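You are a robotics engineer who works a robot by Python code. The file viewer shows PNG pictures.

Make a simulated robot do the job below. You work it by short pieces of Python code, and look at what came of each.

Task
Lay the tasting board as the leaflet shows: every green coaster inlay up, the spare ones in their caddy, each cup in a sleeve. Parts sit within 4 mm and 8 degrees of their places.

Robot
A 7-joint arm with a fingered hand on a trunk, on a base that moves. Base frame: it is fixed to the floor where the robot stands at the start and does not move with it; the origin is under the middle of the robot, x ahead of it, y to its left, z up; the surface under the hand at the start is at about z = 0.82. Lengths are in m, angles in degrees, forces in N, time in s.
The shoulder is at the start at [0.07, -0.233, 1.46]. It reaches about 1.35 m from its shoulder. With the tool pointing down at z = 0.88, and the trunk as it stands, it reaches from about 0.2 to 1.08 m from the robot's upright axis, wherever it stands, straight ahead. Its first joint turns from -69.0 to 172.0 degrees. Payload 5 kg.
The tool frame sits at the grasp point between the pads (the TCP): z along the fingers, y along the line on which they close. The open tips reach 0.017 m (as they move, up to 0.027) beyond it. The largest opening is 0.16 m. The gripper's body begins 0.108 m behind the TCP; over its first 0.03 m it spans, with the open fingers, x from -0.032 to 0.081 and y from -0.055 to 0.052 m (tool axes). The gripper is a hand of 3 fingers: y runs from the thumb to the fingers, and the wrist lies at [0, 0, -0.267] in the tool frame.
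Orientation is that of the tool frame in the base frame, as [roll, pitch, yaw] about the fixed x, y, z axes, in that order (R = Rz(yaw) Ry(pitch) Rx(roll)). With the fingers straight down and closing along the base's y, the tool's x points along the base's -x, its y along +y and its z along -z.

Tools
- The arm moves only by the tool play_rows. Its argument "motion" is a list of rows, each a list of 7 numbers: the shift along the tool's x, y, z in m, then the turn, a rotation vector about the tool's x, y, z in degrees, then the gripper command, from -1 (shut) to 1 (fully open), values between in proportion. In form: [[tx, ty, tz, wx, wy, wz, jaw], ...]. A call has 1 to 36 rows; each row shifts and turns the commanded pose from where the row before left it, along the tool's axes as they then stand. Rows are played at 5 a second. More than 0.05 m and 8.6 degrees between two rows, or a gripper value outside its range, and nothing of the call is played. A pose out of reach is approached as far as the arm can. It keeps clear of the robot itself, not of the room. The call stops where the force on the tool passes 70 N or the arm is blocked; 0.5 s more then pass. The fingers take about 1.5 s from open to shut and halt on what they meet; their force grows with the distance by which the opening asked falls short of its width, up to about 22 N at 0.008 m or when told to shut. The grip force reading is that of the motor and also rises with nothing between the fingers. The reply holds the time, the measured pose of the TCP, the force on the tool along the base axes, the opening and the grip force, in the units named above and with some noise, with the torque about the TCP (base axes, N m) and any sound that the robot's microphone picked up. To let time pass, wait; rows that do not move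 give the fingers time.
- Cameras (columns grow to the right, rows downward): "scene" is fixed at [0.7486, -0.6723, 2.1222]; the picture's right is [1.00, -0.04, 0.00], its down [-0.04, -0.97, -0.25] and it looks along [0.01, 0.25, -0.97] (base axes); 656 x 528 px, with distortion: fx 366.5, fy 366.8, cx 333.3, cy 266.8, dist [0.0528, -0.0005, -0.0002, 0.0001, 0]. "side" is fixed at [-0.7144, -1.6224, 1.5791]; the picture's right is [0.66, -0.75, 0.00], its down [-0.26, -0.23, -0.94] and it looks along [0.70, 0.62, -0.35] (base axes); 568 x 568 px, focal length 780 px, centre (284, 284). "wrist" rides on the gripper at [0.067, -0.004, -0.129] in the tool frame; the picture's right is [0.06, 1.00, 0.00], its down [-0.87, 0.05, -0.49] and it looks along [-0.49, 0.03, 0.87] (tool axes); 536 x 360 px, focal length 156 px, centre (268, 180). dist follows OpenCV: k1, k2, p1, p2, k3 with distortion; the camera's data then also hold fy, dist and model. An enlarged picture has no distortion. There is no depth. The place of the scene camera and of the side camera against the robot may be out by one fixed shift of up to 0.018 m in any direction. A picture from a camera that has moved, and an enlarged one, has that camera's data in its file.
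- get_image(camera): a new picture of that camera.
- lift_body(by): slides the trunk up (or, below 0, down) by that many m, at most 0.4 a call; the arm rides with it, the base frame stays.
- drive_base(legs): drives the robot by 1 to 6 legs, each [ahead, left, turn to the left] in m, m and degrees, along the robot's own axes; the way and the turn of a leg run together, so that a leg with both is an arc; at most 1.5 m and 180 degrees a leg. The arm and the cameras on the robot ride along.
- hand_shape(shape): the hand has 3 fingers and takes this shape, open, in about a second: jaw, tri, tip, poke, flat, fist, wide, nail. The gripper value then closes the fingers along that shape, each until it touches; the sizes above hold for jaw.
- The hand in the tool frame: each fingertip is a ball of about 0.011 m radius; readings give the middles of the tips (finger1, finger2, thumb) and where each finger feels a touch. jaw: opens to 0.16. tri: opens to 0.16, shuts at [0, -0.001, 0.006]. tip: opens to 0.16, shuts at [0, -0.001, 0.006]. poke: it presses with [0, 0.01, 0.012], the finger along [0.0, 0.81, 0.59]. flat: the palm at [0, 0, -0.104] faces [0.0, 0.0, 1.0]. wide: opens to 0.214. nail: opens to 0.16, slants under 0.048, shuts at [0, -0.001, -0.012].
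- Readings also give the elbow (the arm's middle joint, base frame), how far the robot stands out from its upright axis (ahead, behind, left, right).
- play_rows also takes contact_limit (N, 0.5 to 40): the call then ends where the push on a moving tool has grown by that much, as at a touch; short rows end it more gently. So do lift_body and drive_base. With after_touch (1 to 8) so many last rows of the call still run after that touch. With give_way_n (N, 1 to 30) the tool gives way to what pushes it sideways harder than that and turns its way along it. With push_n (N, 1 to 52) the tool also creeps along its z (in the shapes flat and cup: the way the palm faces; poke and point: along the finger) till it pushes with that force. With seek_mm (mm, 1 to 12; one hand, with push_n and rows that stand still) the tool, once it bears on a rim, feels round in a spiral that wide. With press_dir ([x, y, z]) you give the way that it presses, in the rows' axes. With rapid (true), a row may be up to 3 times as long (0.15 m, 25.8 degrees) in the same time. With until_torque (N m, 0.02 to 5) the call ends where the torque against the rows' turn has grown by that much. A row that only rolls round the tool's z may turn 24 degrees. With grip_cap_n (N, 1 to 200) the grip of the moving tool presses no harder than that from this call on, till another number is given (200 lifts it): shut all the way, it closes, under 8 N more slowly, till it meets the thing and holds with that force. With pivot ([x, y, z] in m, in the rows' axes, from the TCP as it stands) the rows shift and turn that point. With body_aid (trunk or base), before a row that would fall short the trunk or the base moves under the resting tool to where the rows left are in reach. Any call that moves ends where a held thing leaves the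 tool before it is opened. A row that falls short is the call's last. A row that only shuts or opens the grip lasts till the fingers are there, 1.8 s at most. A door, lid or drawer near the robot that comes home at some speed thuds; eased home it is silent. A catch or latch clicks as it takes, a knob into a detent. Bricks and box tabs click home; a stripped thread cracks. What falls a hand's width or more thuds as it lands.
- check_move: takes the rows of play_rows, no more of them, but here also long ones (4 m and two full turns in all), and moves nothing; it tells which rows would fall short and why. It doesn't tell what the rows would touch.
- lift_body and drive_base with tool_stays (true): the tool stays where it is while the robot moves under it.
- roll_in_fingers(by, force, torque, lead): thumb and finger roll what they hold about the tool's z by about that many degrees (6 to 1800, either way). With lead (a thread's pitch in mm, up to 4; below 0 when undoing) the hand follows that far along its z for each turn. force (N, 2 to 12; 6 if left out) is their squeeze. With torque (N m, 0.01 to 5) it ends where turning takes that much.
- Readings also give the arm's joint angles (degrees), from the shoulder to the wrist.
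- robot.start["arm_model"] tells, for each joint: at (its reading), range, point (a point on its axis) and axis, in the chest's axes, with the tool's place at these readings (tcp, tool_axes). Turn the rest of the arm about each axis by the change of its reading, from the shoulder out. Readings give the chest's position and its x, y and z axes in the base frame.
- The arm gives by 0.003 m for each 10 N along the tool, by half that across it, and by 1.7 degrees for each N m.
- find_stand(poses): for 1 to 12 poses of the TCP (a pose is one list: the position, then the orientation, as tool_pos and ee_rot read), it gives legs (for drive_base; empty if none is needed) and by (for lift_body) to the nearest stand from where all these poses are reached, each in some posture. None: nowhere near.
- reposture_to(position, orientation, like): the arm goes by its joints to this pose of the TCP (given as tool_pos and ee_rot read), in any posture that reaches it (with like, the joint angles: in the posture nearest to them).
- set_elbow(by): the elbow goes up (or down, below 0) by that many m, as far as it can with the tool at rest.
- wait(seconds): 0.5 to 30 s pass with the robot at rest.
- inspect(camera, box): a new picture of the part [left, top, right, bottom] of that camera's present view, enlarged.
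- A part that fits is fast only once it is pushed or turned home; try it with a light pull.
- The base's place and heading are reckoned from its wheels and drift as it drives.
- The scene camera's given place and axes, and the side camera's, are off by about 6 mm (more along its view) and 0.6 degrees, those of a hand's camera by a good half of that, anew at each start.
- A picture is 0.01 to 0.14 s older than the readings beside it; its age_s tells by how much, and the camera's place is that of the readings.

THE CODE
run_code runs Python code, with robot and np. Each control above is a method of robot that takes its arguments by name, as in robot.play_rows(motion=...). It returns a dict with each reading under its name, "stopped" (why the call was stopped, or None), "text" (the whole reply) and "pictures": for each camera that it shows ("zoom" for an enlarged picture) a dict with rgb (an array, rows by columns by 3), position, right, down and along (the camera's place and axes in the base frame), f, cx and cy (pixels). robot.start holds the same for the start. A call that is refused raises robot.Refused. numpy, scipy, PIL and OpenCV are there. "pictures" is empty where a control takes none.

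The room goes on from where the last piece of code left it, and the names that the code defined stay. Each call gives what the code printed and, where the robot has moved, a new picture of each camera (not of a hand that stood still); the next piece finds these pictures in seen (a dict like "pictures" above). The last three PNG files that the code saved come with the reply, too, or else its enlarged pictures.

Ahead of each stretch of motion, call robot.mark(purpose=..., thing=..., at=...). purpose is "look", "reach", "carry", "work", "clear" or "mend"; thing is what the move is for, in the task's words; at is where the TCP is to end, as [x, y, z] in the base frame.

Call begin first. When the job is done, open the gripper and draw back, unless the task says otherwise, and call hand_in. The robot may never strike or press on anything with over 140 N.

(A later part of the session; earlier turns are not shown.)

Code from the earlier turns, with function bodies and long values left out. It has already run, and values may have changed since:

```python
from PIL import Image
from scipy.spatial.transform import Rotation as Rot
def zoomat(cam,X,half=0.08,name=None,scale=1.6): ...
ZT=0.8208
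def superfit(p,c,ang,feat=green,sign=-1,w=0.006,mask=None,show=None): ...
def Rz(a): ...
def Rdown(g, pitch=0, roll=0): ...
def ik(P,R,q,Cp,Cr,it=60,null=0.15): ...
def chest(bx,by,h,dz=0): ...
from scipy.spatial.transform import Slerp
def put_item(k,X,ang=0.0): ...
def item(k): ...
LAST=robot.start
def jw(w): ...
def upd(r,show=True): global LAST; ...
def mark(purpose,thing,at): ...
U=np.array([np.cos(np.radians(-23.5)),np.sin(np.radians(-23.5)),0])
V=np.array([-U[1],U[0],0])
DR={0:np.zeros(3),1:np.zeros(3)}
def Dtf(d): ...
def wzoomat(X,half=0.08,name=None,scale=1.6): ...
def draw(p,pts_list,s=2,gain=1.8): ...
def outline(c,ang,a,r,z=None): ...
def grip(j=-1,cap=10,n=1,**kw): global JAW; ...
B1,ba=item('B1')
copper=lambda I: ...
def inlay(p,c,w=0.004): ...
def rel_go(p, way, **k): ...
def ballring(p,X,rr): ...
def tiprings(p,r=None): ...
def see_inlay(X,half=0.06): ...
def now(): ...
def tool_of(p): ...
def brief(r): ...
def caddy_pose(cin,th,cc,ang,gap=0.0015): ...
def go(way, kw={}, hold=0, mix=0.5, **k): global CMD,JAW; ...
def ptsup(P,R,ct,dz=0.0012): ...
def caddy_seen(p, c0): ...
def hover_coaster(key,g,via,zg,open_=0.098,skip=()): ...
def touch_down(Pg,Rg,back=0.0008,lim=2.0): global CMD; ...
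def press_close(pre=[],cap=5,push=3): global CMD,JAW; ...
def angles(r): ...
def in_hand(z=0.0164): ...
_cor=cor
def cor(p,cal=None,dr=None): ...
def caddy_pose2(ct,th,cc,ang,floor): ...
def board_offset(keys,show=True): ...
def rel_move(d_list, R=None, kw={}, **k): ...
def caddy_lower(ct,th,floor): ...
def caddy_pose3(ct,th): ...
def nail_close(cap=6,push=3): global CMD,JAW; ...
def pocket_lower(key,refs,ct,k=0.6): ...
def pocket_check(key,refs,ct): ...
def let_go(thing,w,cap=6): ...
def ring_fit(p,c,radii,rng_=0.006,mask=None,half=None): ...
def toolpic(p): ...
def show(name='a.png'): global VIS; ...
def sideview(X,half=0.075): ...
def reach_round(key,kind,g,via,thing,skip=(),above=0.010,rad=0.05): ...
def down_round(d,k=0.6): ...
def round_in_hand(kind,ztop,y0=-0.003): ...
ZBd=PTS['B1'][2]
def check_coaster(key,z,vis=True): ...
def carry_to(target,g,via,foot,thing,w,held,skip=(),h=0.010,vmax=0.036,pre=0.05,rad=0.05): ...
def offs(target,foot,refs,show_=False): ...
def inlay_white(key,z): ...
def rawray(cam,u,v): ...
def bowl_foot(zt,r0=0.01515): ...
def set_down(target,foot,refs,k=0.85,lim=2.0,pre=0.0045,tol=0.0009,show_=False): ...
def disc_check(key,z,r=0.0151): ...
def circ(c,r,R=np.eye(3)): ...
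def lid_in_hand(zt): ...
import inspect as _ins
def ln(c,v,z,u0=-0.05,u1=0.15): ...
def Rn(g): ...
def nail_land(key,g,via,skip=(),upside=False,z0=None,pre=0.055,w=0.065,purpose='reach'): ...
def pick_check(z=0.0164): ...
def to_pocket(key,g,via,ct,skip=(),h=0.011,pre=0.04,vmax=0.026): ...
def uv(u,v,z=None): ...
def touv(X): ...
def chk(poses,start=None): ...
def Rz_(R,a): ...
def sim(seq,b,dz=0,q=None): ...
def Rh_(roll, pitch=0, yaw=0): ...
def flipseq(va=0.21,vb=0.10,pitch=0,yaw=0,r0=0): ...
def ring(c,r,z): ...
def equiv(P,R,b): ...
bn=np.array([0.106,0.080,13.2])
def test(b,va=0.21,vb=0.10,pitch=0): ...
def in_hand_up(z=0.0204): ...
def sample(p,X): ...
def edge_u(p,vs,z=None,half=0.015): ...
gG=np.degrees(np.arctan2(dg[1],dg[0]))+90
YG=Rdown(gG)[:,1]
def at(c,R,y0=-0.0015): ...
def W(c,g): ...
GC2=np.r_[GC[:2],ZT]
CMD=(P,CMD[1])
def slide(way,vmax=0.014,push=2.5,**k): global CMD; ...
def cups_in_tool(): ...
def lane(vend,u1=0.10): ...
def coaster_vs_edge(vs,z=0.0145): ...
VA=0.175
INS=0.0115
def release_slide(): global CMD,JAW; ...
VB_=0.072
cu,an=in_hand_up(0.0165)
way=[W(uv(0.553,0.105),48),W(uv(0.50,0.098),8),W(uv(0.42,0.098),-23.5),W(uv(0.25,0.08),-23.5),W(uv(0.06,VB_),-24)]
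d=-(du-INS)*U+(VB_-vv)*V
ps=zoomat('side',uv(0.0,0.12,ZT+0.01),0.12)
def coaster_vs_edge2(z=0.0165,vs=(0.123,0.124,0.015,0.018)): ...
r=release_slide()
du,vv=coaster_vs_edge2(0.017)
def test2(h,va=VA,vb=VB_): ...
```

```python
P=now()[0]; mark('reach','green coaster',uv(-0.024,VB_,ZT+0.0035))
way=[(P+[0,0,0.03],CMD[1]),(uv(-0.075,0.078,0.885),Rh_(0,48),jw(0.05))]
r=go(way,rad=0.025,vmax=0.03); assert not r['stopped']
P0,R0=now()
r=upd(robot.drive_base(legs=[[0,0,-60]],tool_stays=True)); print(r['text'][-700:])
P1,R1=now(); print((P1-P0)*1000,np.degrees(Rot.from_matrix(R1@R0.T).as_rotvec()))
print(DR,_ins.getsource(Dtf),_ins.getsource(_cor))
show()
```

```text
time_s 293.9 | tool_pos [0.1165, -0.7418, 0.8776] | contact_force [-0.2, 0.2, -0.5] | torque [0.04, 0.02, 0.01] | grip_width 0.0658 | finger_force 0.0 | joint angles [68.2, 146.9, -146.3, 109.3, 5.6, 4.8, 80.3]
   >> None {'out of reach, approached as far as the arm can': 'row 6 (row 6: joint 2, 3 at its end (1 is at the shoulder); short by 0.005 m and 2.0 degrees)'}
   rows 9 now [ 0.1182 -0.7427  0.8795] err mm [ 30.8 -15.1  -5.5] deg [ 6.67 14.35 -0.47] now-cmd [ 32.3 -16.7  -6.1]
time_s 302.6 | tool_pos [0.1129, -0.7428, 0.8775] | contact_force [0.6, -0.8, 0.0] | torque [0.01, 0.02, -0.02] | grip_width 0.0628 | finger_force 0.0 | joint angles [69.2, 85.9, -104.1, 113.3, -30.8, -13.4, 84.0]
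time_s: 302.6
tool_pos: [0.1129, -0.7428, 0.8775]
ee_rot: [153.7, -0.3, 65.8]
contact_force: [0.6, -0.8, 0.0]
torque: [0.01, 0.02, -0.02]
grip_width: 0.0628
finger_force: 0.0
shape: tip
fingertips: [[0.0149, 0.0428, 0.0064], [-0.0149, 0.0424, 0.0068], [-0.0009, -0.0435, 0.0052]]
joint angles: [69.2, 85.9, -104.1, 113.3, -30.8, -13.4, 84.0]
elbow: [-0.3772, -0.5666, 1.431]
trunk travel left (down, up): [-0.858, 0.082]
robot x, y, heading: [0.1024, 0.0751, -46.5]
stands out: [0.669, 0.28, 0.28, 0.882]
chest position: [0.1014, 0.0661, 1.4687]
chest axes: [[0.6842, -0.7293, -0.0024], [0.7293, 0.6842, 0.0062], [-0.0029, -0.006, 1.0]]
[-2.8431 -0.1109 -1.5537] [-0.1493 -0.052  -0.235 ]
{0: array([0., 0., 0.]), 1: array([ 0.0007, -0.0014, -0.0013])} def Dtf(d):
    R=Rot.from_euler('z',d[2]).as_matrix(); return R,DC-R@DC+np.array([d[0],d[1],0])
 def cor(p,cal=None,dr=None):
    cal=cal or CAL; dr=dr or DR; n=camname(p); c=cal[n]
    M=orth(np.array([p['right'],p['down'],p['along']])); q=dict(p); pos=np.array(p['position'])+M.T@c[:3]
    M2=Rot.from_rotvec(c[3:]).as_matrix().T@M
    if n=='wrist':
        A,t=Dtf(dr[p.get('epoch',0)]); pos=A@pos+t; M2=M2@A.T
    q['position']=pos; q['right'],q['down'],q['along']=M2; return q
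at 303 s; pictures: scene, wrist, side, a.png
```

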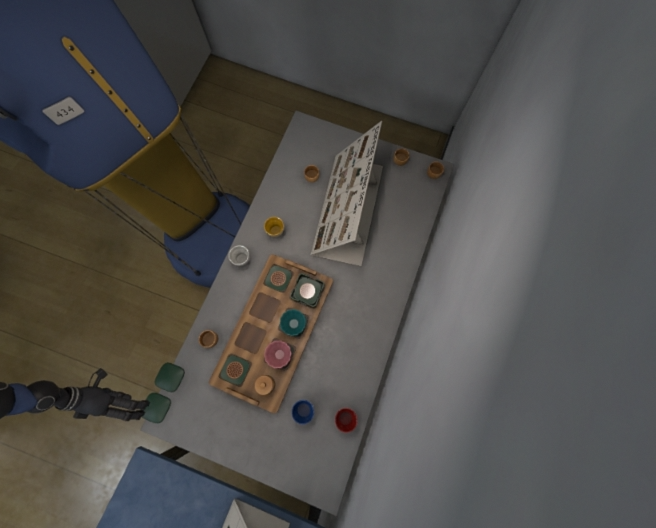

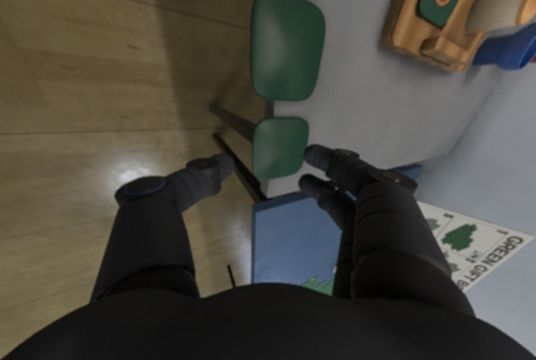

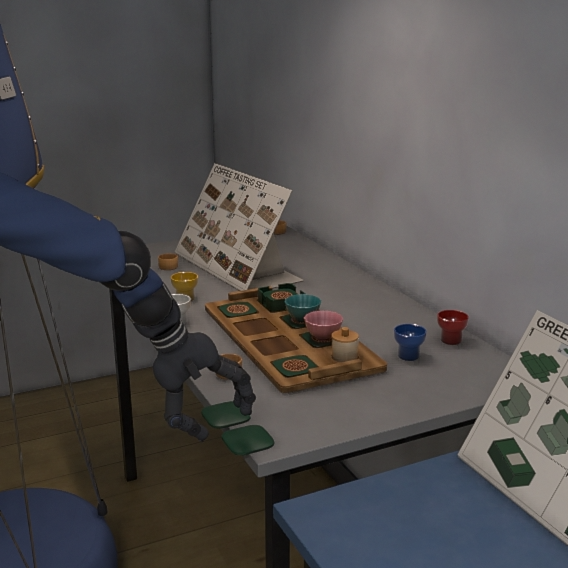

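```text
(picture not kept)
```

```python
EPOCH=2; DR[2]=DR[1].copy(); JAW=jw(0.063)
E={}
for k,v in (('Ea',VA),('Eb',0.074)):
    X=uv(0.012,v,ZT+0.003); p=zoomat('scene',X,0.06); green=None
    cs,an,a_,n_,e=superfit(p,X,-23.5,w=0.006); put_item(k,cs,an); E[k]=cs
    p=wzoomat(X,0.07); cw,anw,aw,nw,ew=superfit(p,cs,an,w=0.008,mask=(lambda Q:np.abs((Q-cs[:2])@V[:2])>0.02))
    print(k,touv(cs).round(4),round(an,1),round(a_*2000,1),round(e,2),'| wrist-scene',((cw-cs)*1000).round(1),round(anw,1),round(aw*2000,1),round(ew,2))
p=robot.get_image(camera='wrist')['pictures']['wrist']; p['epoch']=EPOCH
L=[(np.array([uv(0.0005,v) for v in np.linspace(0,0.3,60)]),(255,0,0)),(outline(np.r_[item('F4')[0][:2],ZBd],ba,0.0436,0.0097),(255,255,0))]
Image.fromarray(draw(p,L,2.5,2.2)).save('b.png')
CMD=now(); ZP=ZT+0.0035
print(chk([(uv(-0.075,0.074,0.85),Rh_(0,25)),(uv(-0.07,0.074,ZP),Rh_(0)),(uv(-0.024,0.074,ZP),Rh_(0)),(uv(-0.024,0.074,0.885),Rh_(-90)),(uv(-0.024,0.074,ZP),Rh_(-180)),(uv(-0.07,0.074,ZP),Rh_(-180)),(uv(-0.07,VA,ZP),Rh_(-180)),(uv(-0.024,VA,ZP),Rh_(-180)),(uv(-0.024,VA,0.885),Rh_(-90)),(uv(-0.024,VA,ZP),Rh_(0)),(uv(-0.07,VA,ZP),Rh_(0)),(uv(0.011,VA,0.89),Rdown(66.5))]))
show()
```

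```text
Ea [0.0111 0.1714] -23.9 83.7 0.18 | wrist-scene [-8.4  2.   0. ] -24.3 82.8 0.11
Eb [0.0145 0.0706] -23.8 83.1 0.17 | wrist-scene [-9.8  3.   0. ] -24.5 83.2 0.15
every row is in reach
fingertips at the last pose, as now bent (base frame): [[0.205, -0.626, 0.884], [0.232, -0.639, 0.884], [0.184, -0.711, 0.886]]
at 303 s; pictures: scene, wrist, side, b.png, a.png
```

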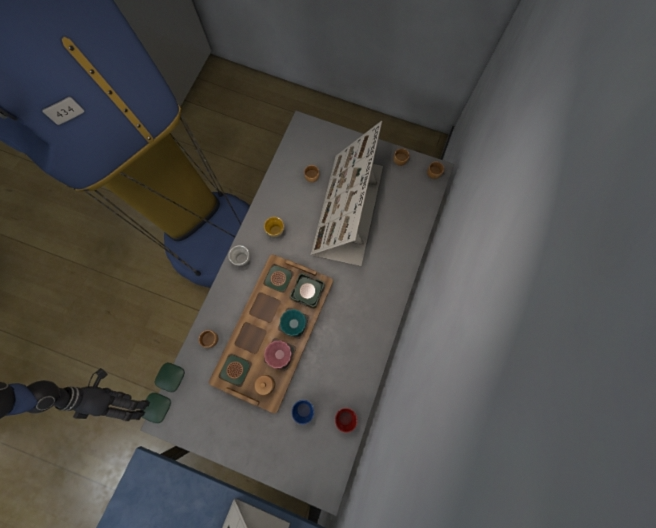

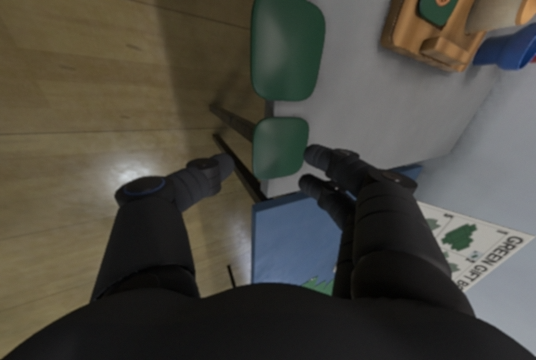

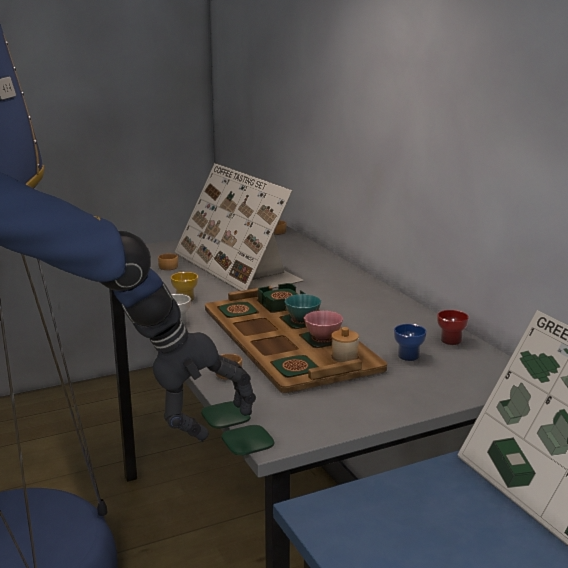

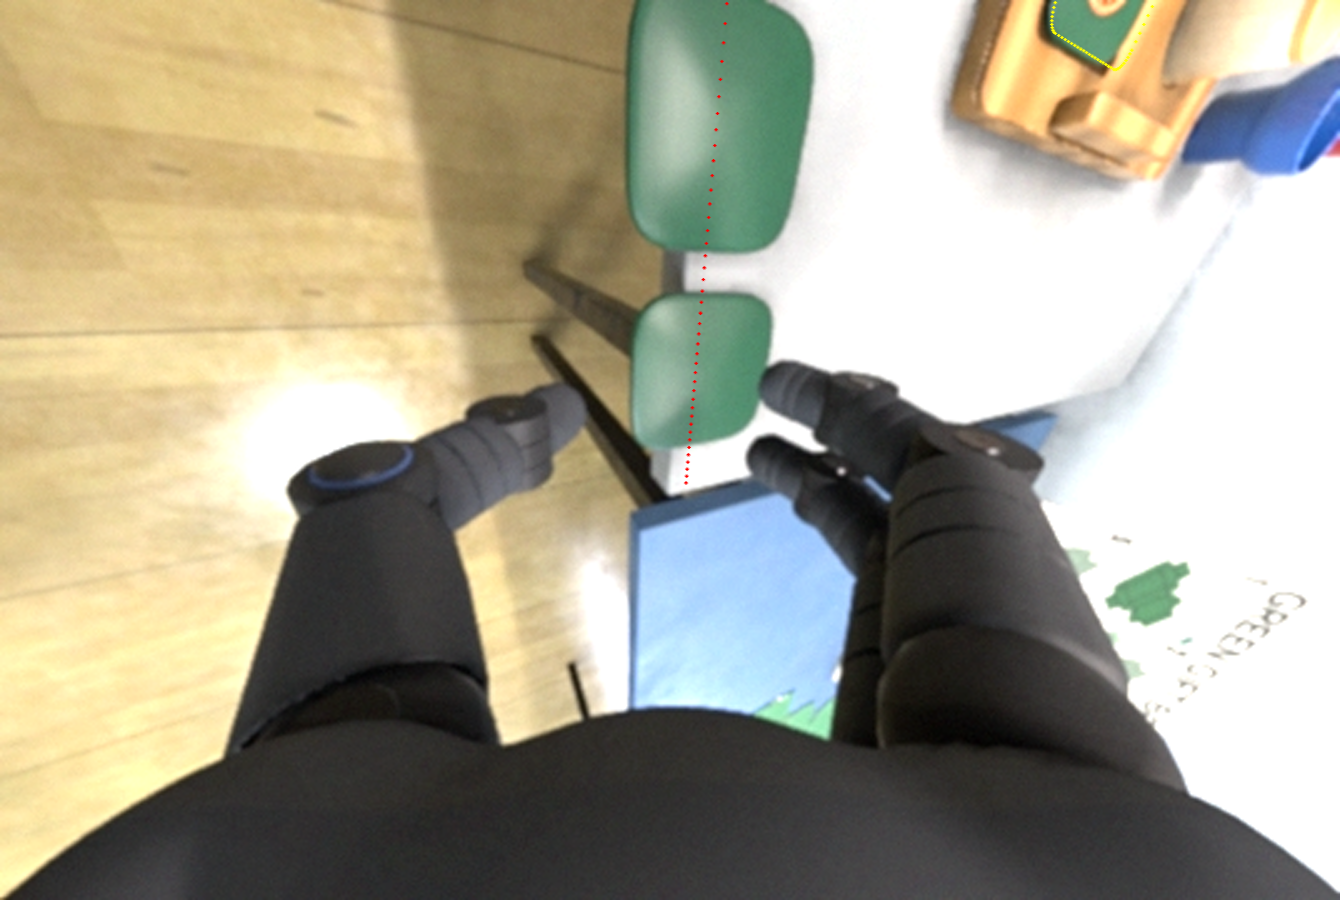

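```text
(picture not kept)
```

```python
def reanchor(X,shift,dyaw=0.0):
    # make the robot-frame estimate of world point X move by shift, and turn by dyaw (deg)
    global CMD
    A,t=Dtf(DR[EPOCH]); Xr=A.T@(np.array(X)-t); d=DR[EPOCH].copy(); d[2]+=np.radians(dyaw); A2,t2=Dtf(d); d[:2]+=(np.array(X)+np.r_[shift[:2],0]-(A2@Xr+t2))[:2]; DR[EPOCH]=d
    A2,t2=Dtf(d); CMD=(A2@A.T@(CMD[0]-t)+t2,A2@A.T@CMD[1])
reanchor((E['Ea']+E['Eb'])/2,np.array([0.0091,-0.0025]),0.6); print(DR)
for k in E:
    cs,an=item(k); p=wzoomat(cs,0.07); cw,anw,aw,nw,ew=superfit(p,cs,an,w=0.004,mask=(lambda Q:np.abs((Q-cs[:2])@V[:2])>0.02)); print(k,((cw-cs)*1000).round(1),round(anw-an,1))
vb=touv(E['Eb'])[1]; va=touv(E['Ea'])[1]
mark('reach','green coaster',uv(-0.024,vb,ZP))
r=go([(uv(-0.075,vb,0.85),Rh_(0,22),jw(0.04)),(uv(-0.07,vb,ZP),Rh_(0),jw(0.034)),(uv(-0.058,vb,ZP),Rh_(0))],rad=0.025,vmax=0.028,wmax=7,v1=0.003); assert not r['stopped']
def look_h(key,g1=1.6):
    P,R=now(); tips=np.array(LAST['fingertips'])@R.T+P; cs,an=item(key)
    def sq(z,a): 
        t=np.linspace(0,2*np.pi,70); s=np.c_[np.sign(np.cos(t))*np.abs(np.cos(t))**0.48,np.sign(np.sin(t))*np.abs(np.sin(t))**0.48]*a
        return np.c_[cs[:2]+s@Rz(an)[:2,:2].T,np.full(70,z)]
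    L=[(tips,(255,0,0)),(sq(ZT+0.007,0.0405),(255,255,0)),(sq(ZT,0.0405),(0,255,255))]
    Xc=(P+uv(-0.01,touv(cs)[1],ZP))/2
    p=wzoomat(Xc,0.055); Image.fromarray(draw(p,L,2,2.2)).save('b.png')
    p=zoomat('scene',Xc,0.065); Image.fromarray(draw(p,L,1.2,2.2)).save('c.png')
    p=zoomat('side',Xc,0.075); Image.fromarray(draw(p,L,1.2,2.2)).save('d.png')
    print('   TCP uv',touv(P).round(4),'z-ZT %.1f'%((P[2]-ZT)*1000),'z axis',R[:,2].round(3),'x axis',R[:,0].round(3))
look_h('Eb')
```

```text
{0: array([0., 0., 0.]), 1: array([ 0.0007, -0.0014, -0.0013]), 2: array([0.0064, 0.0004, 0.0092])}
Ea [ 0.1 -0.3  0. ] 0.0
Eb [-0.3  0.3  0. ] 0.1
time_s 306.0 | tool_pos [0.0875, -0.7357, 0.825] | contact_force [-0.5, -0.5, 0.3] | torque [-0.01, -0.01, -0.04] | grip_width 0.0352 | finger_force 0.0 | joint angles [32.4, 67.7, -115.7, 82.1, 79.1, 11.2, 78.5]
   rows 12 now [ 0.0968 -0.7394  0.8255] err mm [-3.2  1.7  2. ] deg [ 0.16  0.2  -0.1 ] now-cmd [-3.2  1.7  2. ]
   TCP uv [-0.0616  0.0709] z-ZT 5.5 z axis [ 0.916 -0.4   -0.004] x axis [0.4   0.916 0.001]
at 306 s; pictures: scene, wrist, side, b.png, c.png, d.png
```

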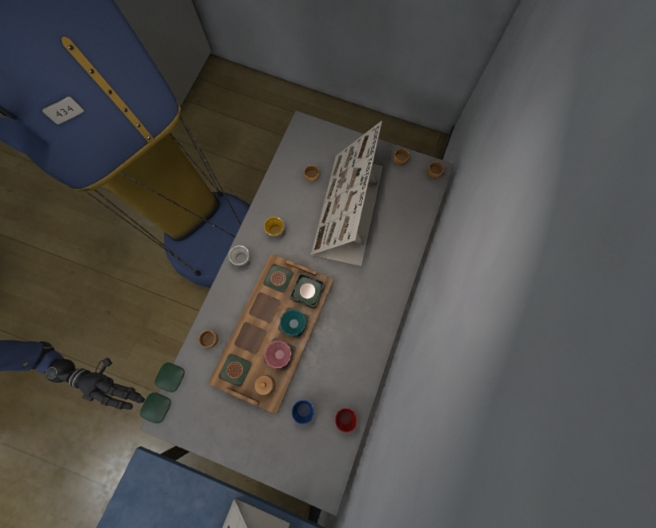

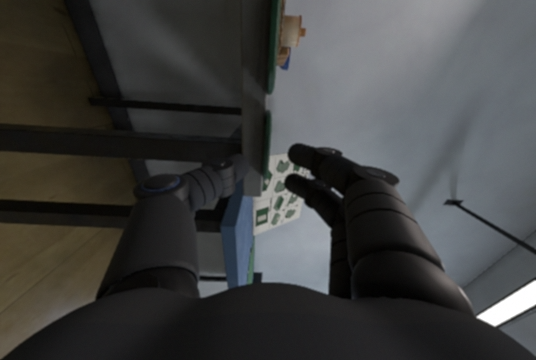

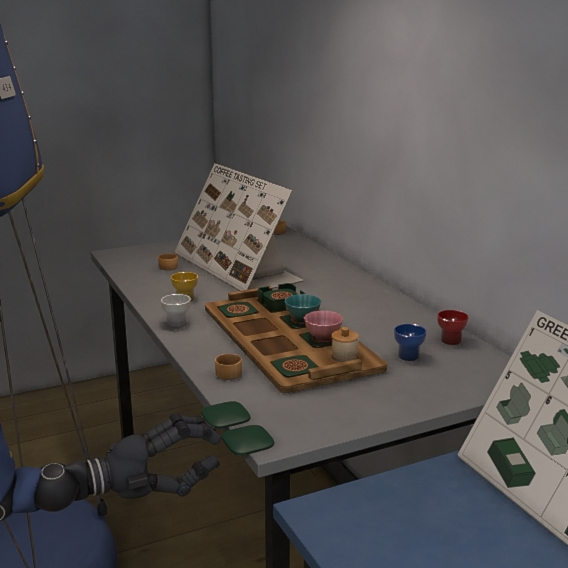

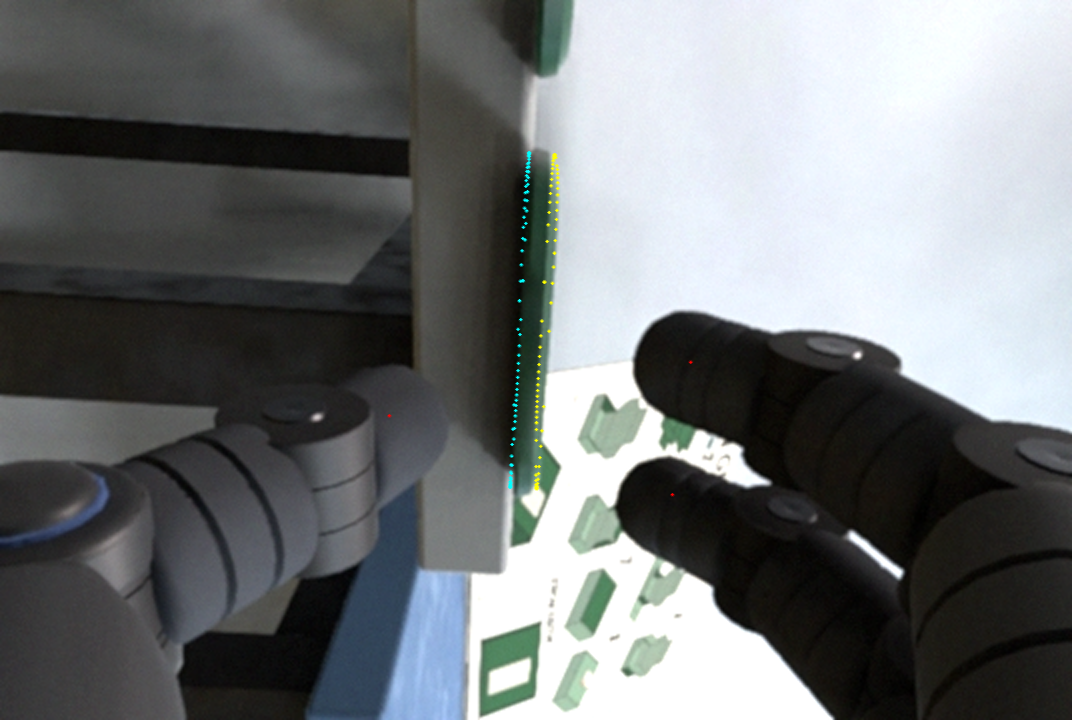

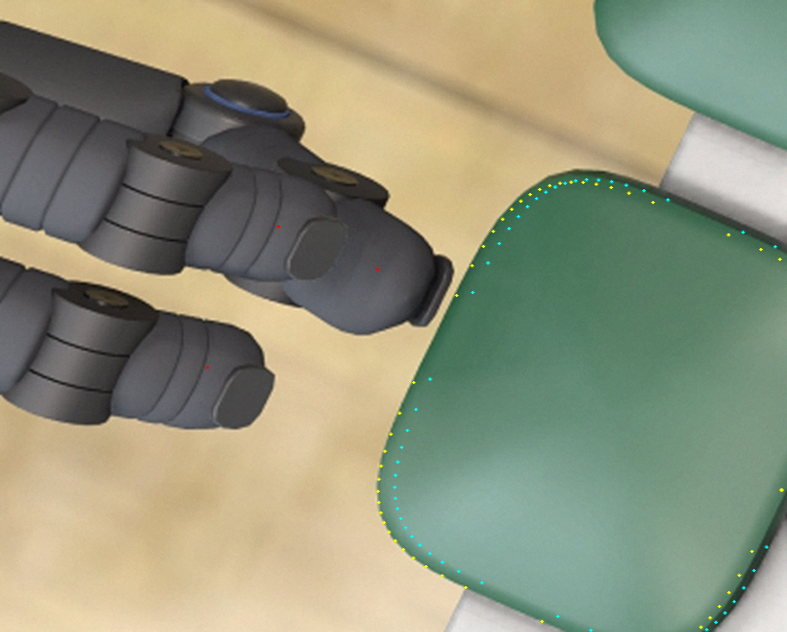

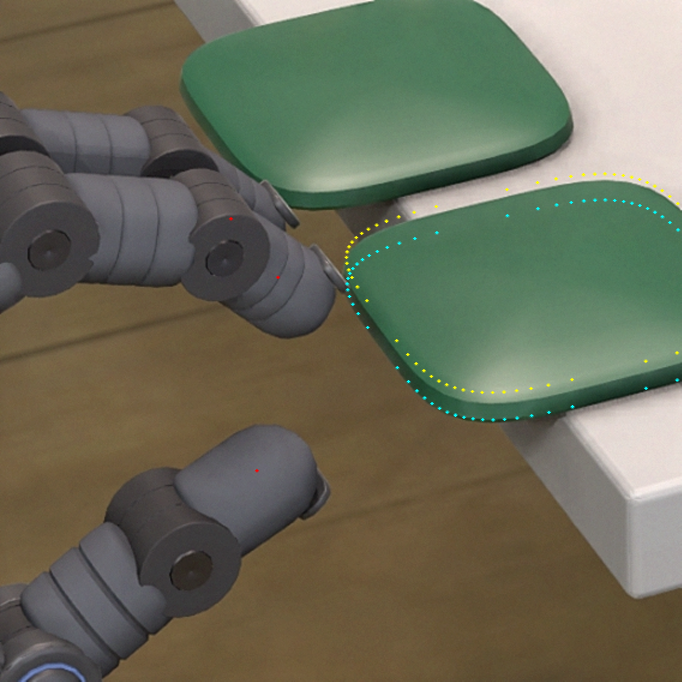

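```python
def advance(key,uball=-0.0182,dz=0.0):
    P,R=now(); c=touv(P); d=(uball-0.006-c[0])*U+(touv(item(key)[0])[1]-c[1])*V+np.array([0,0,ZP+dz-P[2]]); print('   advance',(d*1000).round(1))
    r=rel_move([d*[0.4,0.4,0.8],d],rad=0.005,vmax=0.010,acc=0.004,v0=0.003,v1=0.002); assert not r['stopped']; return r
r=advance('Eb',dz=0.0003)
look_h('Eb')
```

```text
advance [ 34.2 -15.2  -1.7]
time_s 307.7 | tool_pos [0.1207, -0.7527, 0.8235] | contact_force [-0.2, -0.2, 0.0] | torque [-0.02, 0.01, -0.02] | grip_width 0.0352 | finger_force 0.1 | joint angles [28.2, 67.2, -105.4, 82.2, 72.7, 13.2, 76.9]
   rows 6 now [ 0.1322 -0.7551  0.8235] err mm [-2.   1.1  1.7] deg [ 0.11  0.14 -0.  ] now-cmd [-2.   1.1  1.7]
   TCP uv [-0.0229  0.0706] z-ZT 3.5 z axis [ 0.917 -0.399 -0.003] x axis [0.399 0.917 0.001]
at 308 s; pictures: scene, wrist, side, b.png, c.png, d.png
```

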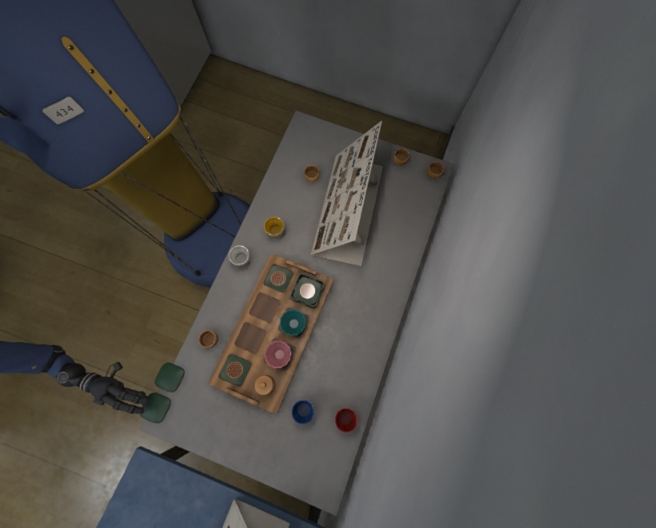

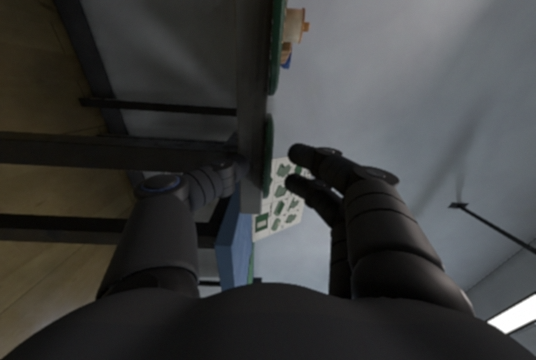

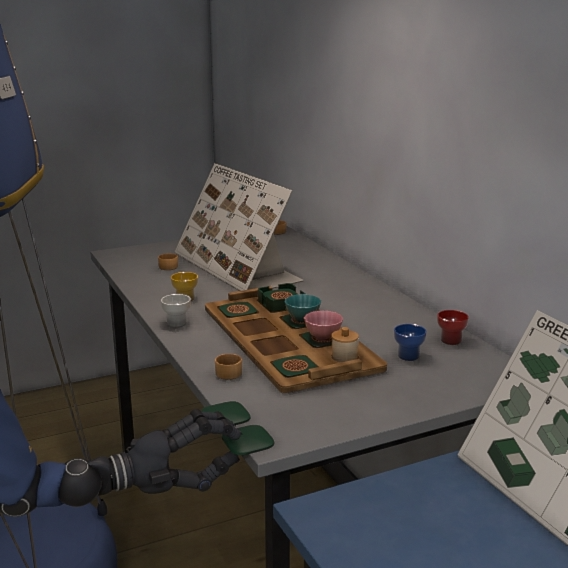

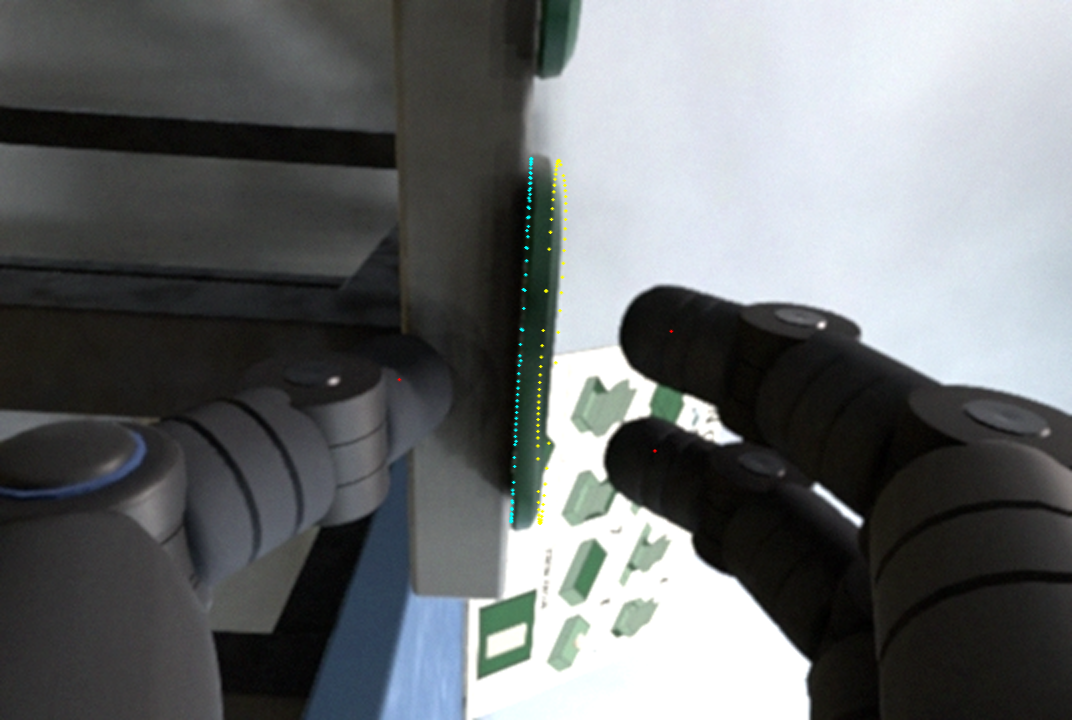

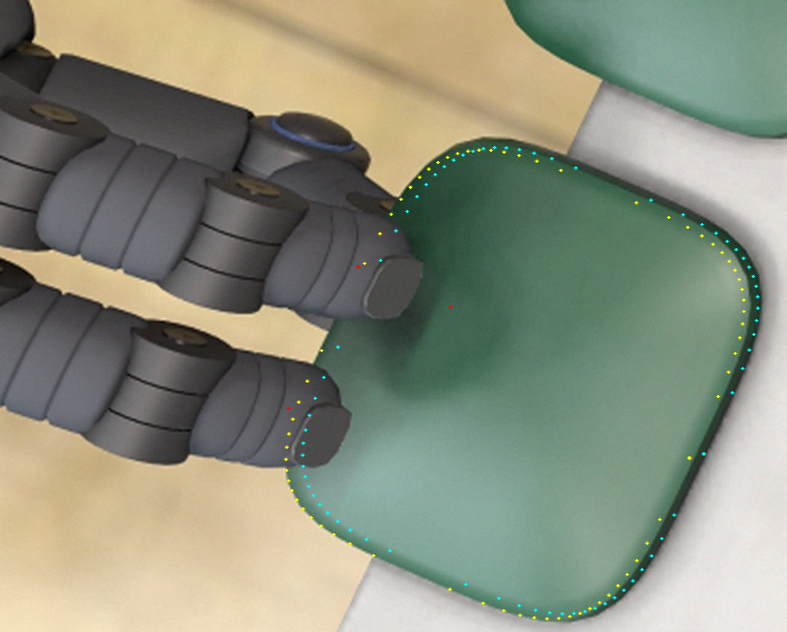

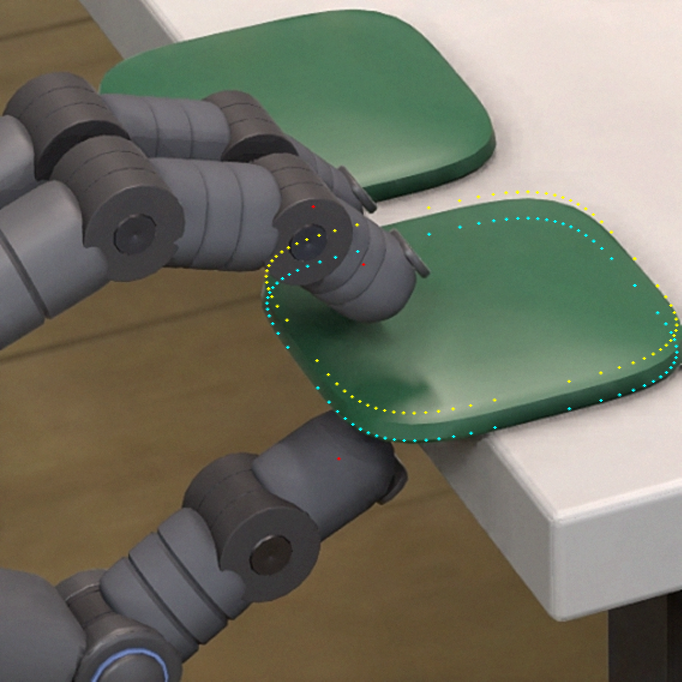

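```python
r=grip(-1,7.5); print(r['fingertips'])
look_h('Eb')
```

```text
time_s 309.6 | tool_pos [0.121, -0.753, 0.8238] | contact_force [0.1, 0.2, 0.6] | torque [-0.03, -0.02, -0.02] | grip_width 0.0048 | finger_force 7.5 | joint angles [28.3, 67.2, -105.4, 82.2, 72.7, 13.2, 76.9] | mean force [-0.08, 0.11, 0.67] | touch [[0.0156, 0.0024, 0.0057], [-0.015, 0.0023, 0.0066], [-0.0002, -0.0039, 0.0036]]
[[0.0152, 0.0117, 0.0063], [-0.0156, 0.0122, 0.0059], [0.0005, -0.0144, 0.0042]]
   TCP uv [-0.0225  0.0705] z-ZT 3.8 z axis [ 0.917 -0.399 -0.003] x axis [0.399 0.917 0.001]
at 310 s; pictures: scene, wrist, side, b.png, c.png, d.png
```

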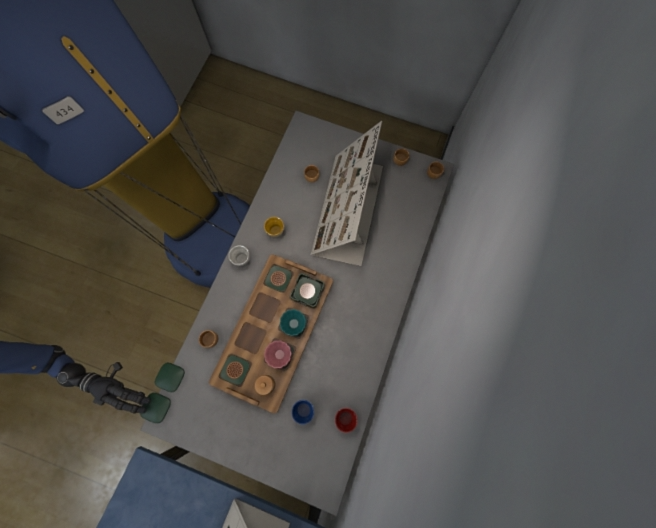

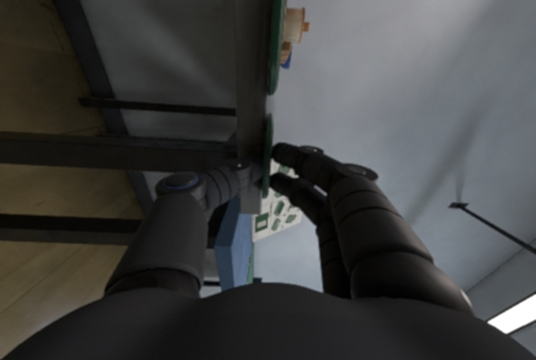

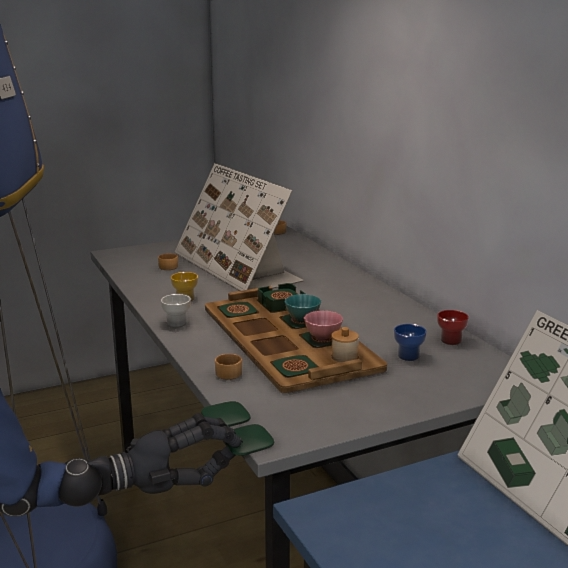

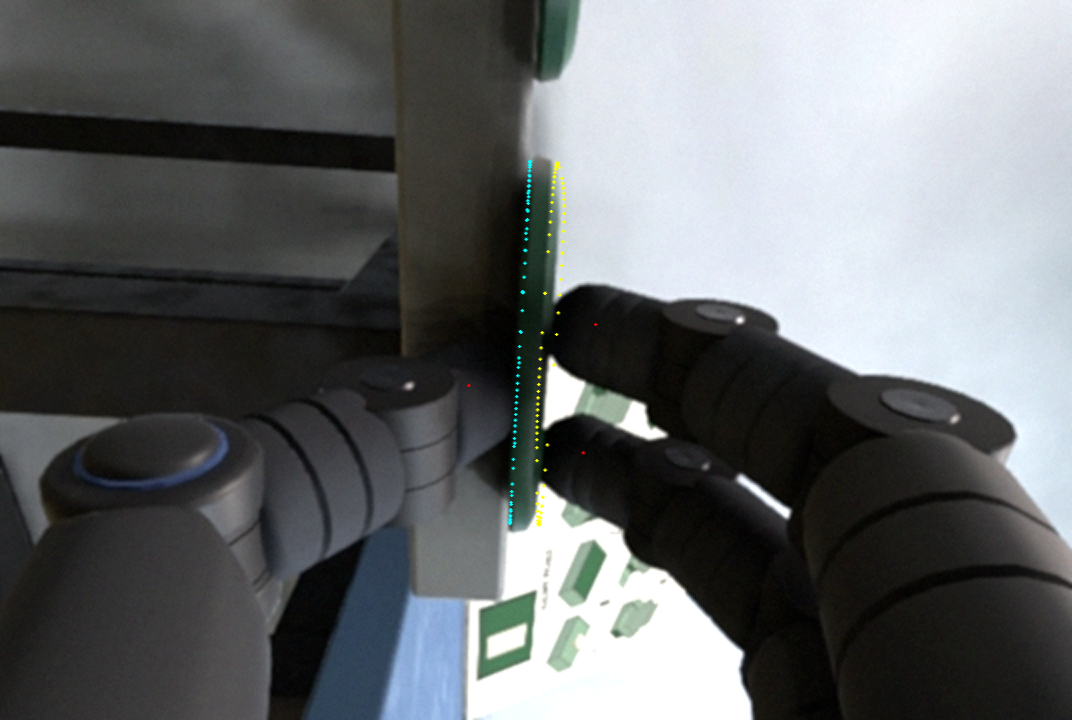

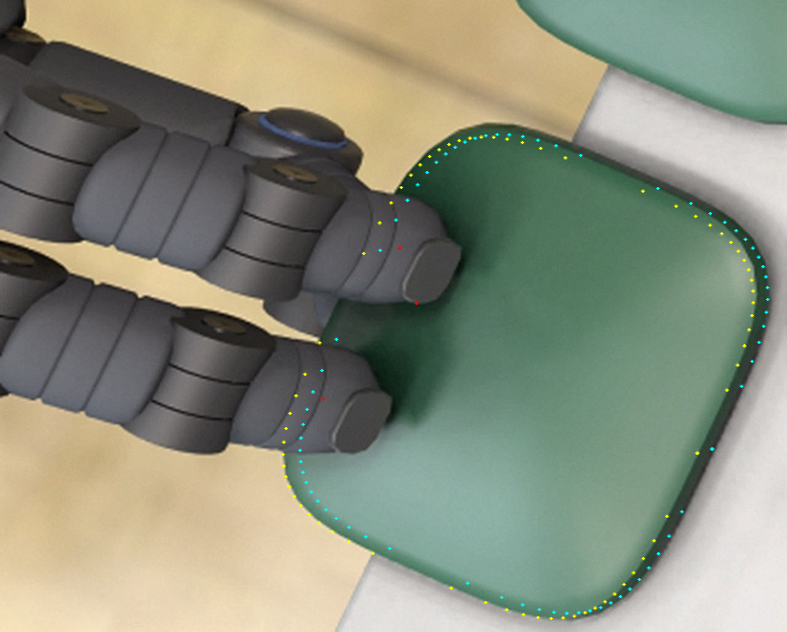

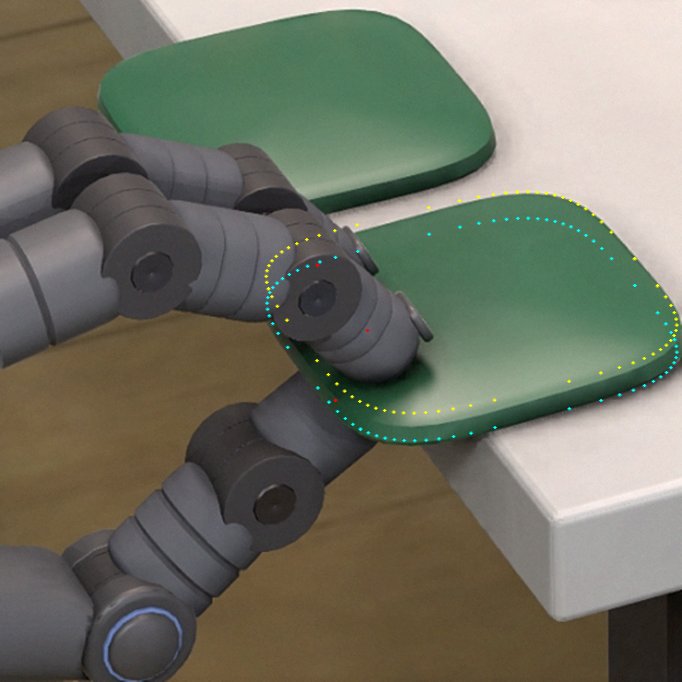

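```python
def flip(r0,r1,uend):
    P,R=now(); c=touv(P); mark('work','green coaster',uv(uend,c[1],ZP))
    way=[(uv(c[0]-0.001,c[1],ZP+0.022),Rh_(r0)),(uv(c[0]+0.008,c[1],ZP+0.066),Rh_(r0+(r1-r0)*0.33)),(uv(c[0]+0.008,c[1],ZP+0.066),Rh_(r0+(r1-r0)*0.67)),(uv(uend,c[1],ZP+0.024),Rh_(r1)),(uv(uend,c[1],ZP+0.009),Rh_(r1))]
    way[2]=(way[2][0]+0.001*V,way[2][1])
    r=go(way,kw=dict(grip_cap_n=10),rad=0.012,vmax=0.03,acc=0.006,v0=0.004,v1=0.003,wmax=8.2); print(r['fingertips']); assert not r['stopped']; return r
r=flip(0,-180,-0.0245)
look_h('Eb')
```

```text
time_s 315.4 | tool_pos [0.1193, -0.7511, 0.8314] | contact_force [0.2, 0.3, 0.1] | torque [0.05, 0.0, 0.0] | grip_width 0.0039 | finger_force 10.0 | joint angles [29.1, 68.0, -106.5, 83.4, 73.1, 12.9, -103.5] | touch [[0.0153, 0.0032, 0.0056], [-0.0157, 0.0036, 0.0062], [-0.0006, -0.0042, 0.0049]]
   rows 28 now [ 0.1283 -0.7554  0.8324] err mm [-2.3 -0.8 -0.1] deg [-0.09 -0.19 -0.11] now-cmd [-3.1 -0.4  0.9]
[[0.0149, 0.0111, 0.0067], [-0.0143, 0.0104, 0.0063], [0.0, -0.0126, 0.0043]]
   TCP uv [-0.0263  0.0688] z-ZT 12.4 z axis [ 0.916 -0.401  0.004] x axis [-0.401 -0.916  0.   ]
at 315 s; pictures: scene, wrist, side, b.png, c.png, d.png
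```

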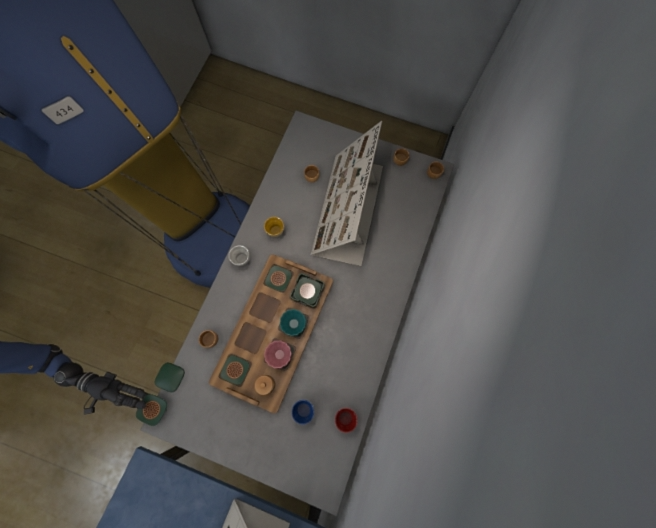

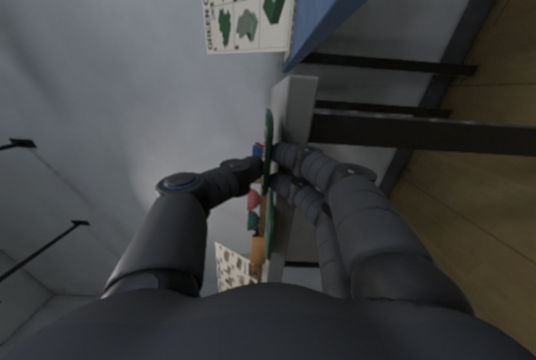

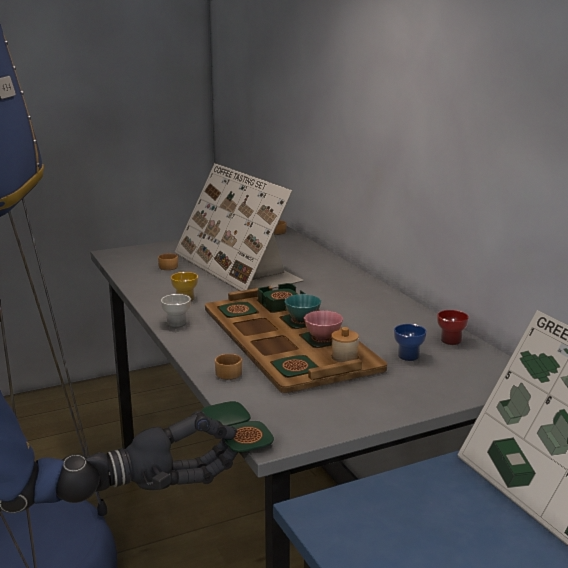

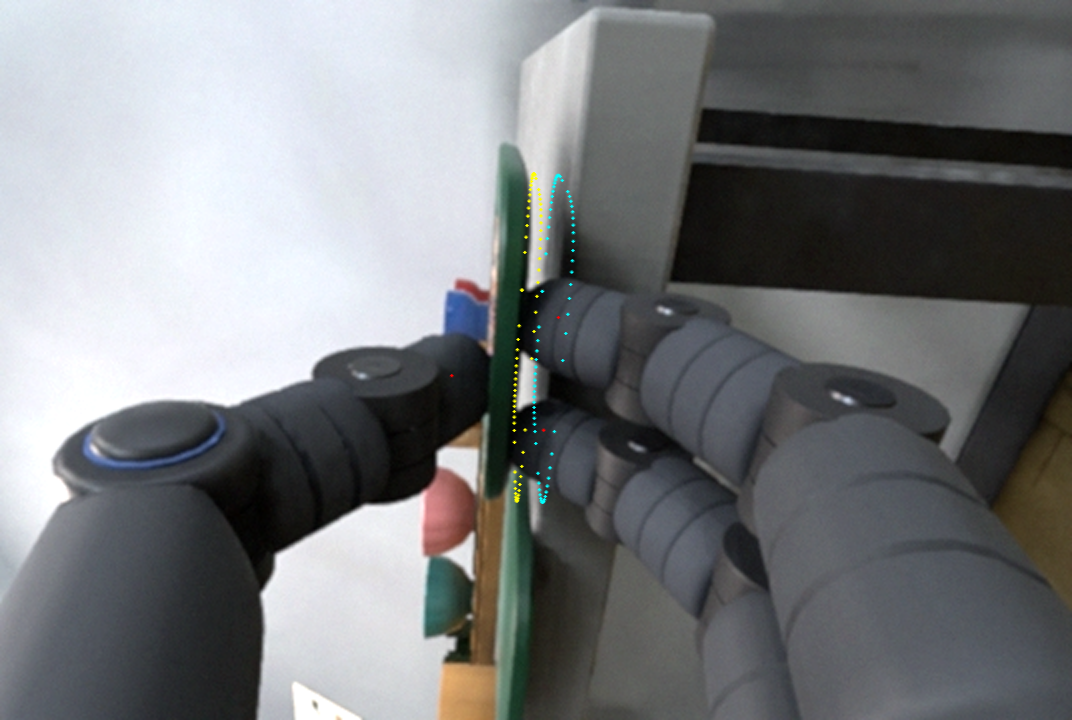

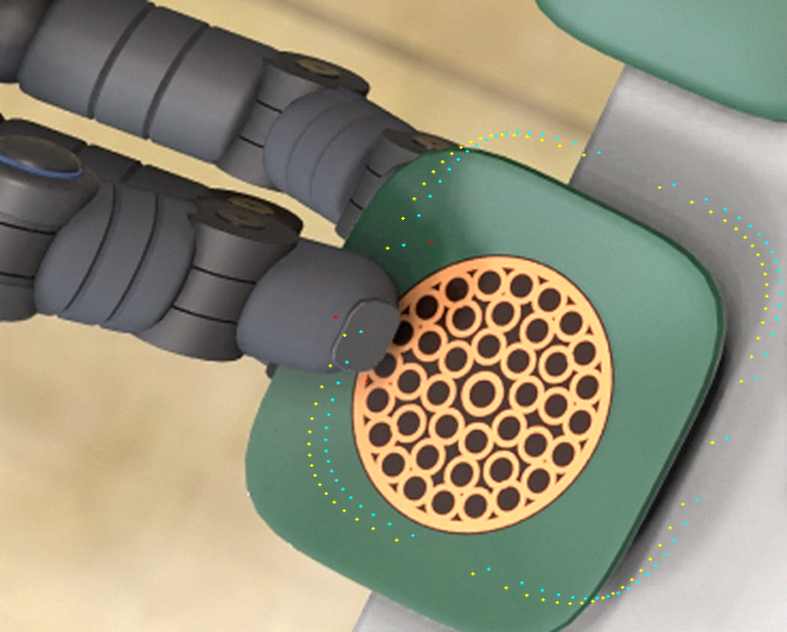

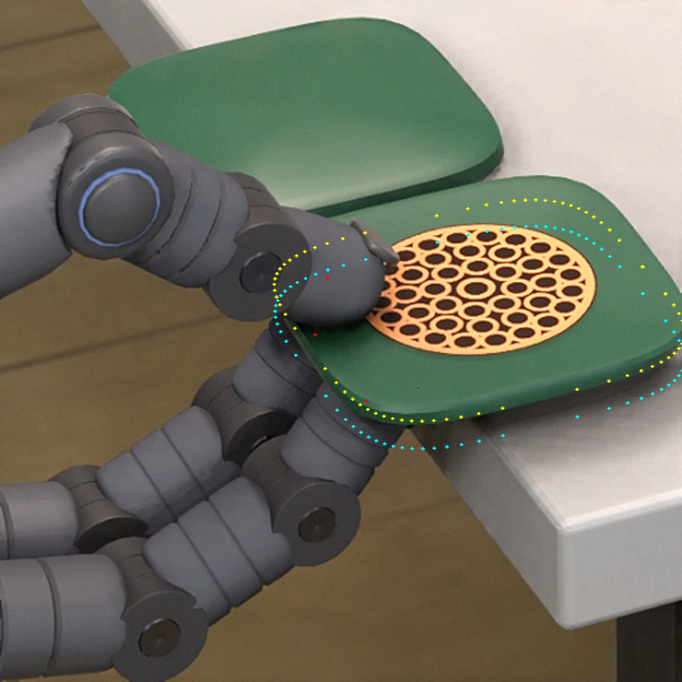

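```python
def scene_inlay(X):
    p=zoomat('scene',X,0.06); c,a,e=inlay(p,np.array(X),0.006); print('   inlay uv',(touv(c)*1000).round(1),'d %.1f e %.2f'%(a*2000,e)); return c
def put_back(key,ztop,uin=0.0125):
    P,R=now(); c=scene_inlay(np.r_[(P+0.037*U)[:2],P[2]+ztop]); du=min(uin-touv(c)[0],-0.0222-touv(P)[0]); d=du*U; print('   du',du)
    r=rel_move([d+[0,0,ZP+0.004-P[2]],d+[0,0,ZP-0.005-P[2]]],kw=dict(contact_limit=1.8),rad=0.001,vmax=0.003,v0=0.003,v1=0.002)
    P,R=now(); c=scene_inlay(np.r_[(P+0.037*U)[:2],ZT+0.007]); put_item(key,c,-23.5); return c
c=put_back('Eb',0.0043)
look_h('Eb')
```

```text
inlay uv [ 9.9 64.5] d 53.7 e 0.09
   du 0.0025520182125304477
time_s 317.0 | tool_pos [0.1218, -0.751, 0.8211] | contact_force [0.3, -0.1, -0.1] | torque [-0.06, 0.02, 0.04] | grip_width 0.0045 | finger_force 9.4 | joint angles [27.4, 67.2, -104.4, 82.4, 72.6, 13.4, -103.4] | touch [[0.0152, 0.0032, 0.0051], [-0.0149, 0.0032, 0.0056], [-0.0005, -0.0039, 0.0047]]
   >> stopped in row 5: the force on the tool changed by as much as was asked; the commanded pose now lies on the row's line, as far along as the tool got {}
   rows 5 now [ 0.1308 -0.7564  0.8219] err mm [-3.  -0.4  4.4] deg [-0.08 -0.14 -0.18] now-cmd [-3.  -0.4 -0. ]
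   inlay uv [11.9 65.1] d 53.5 e 0.24
   TCP uv [-0.0237  0.0688] z-ZT 2.0 z axis [ 0.916 -0.402  0.004] x axis [-0.402 -0.916  0.001]
at 317 s; pictures: scene, wrist, side, b.png, c.png, d.png
```

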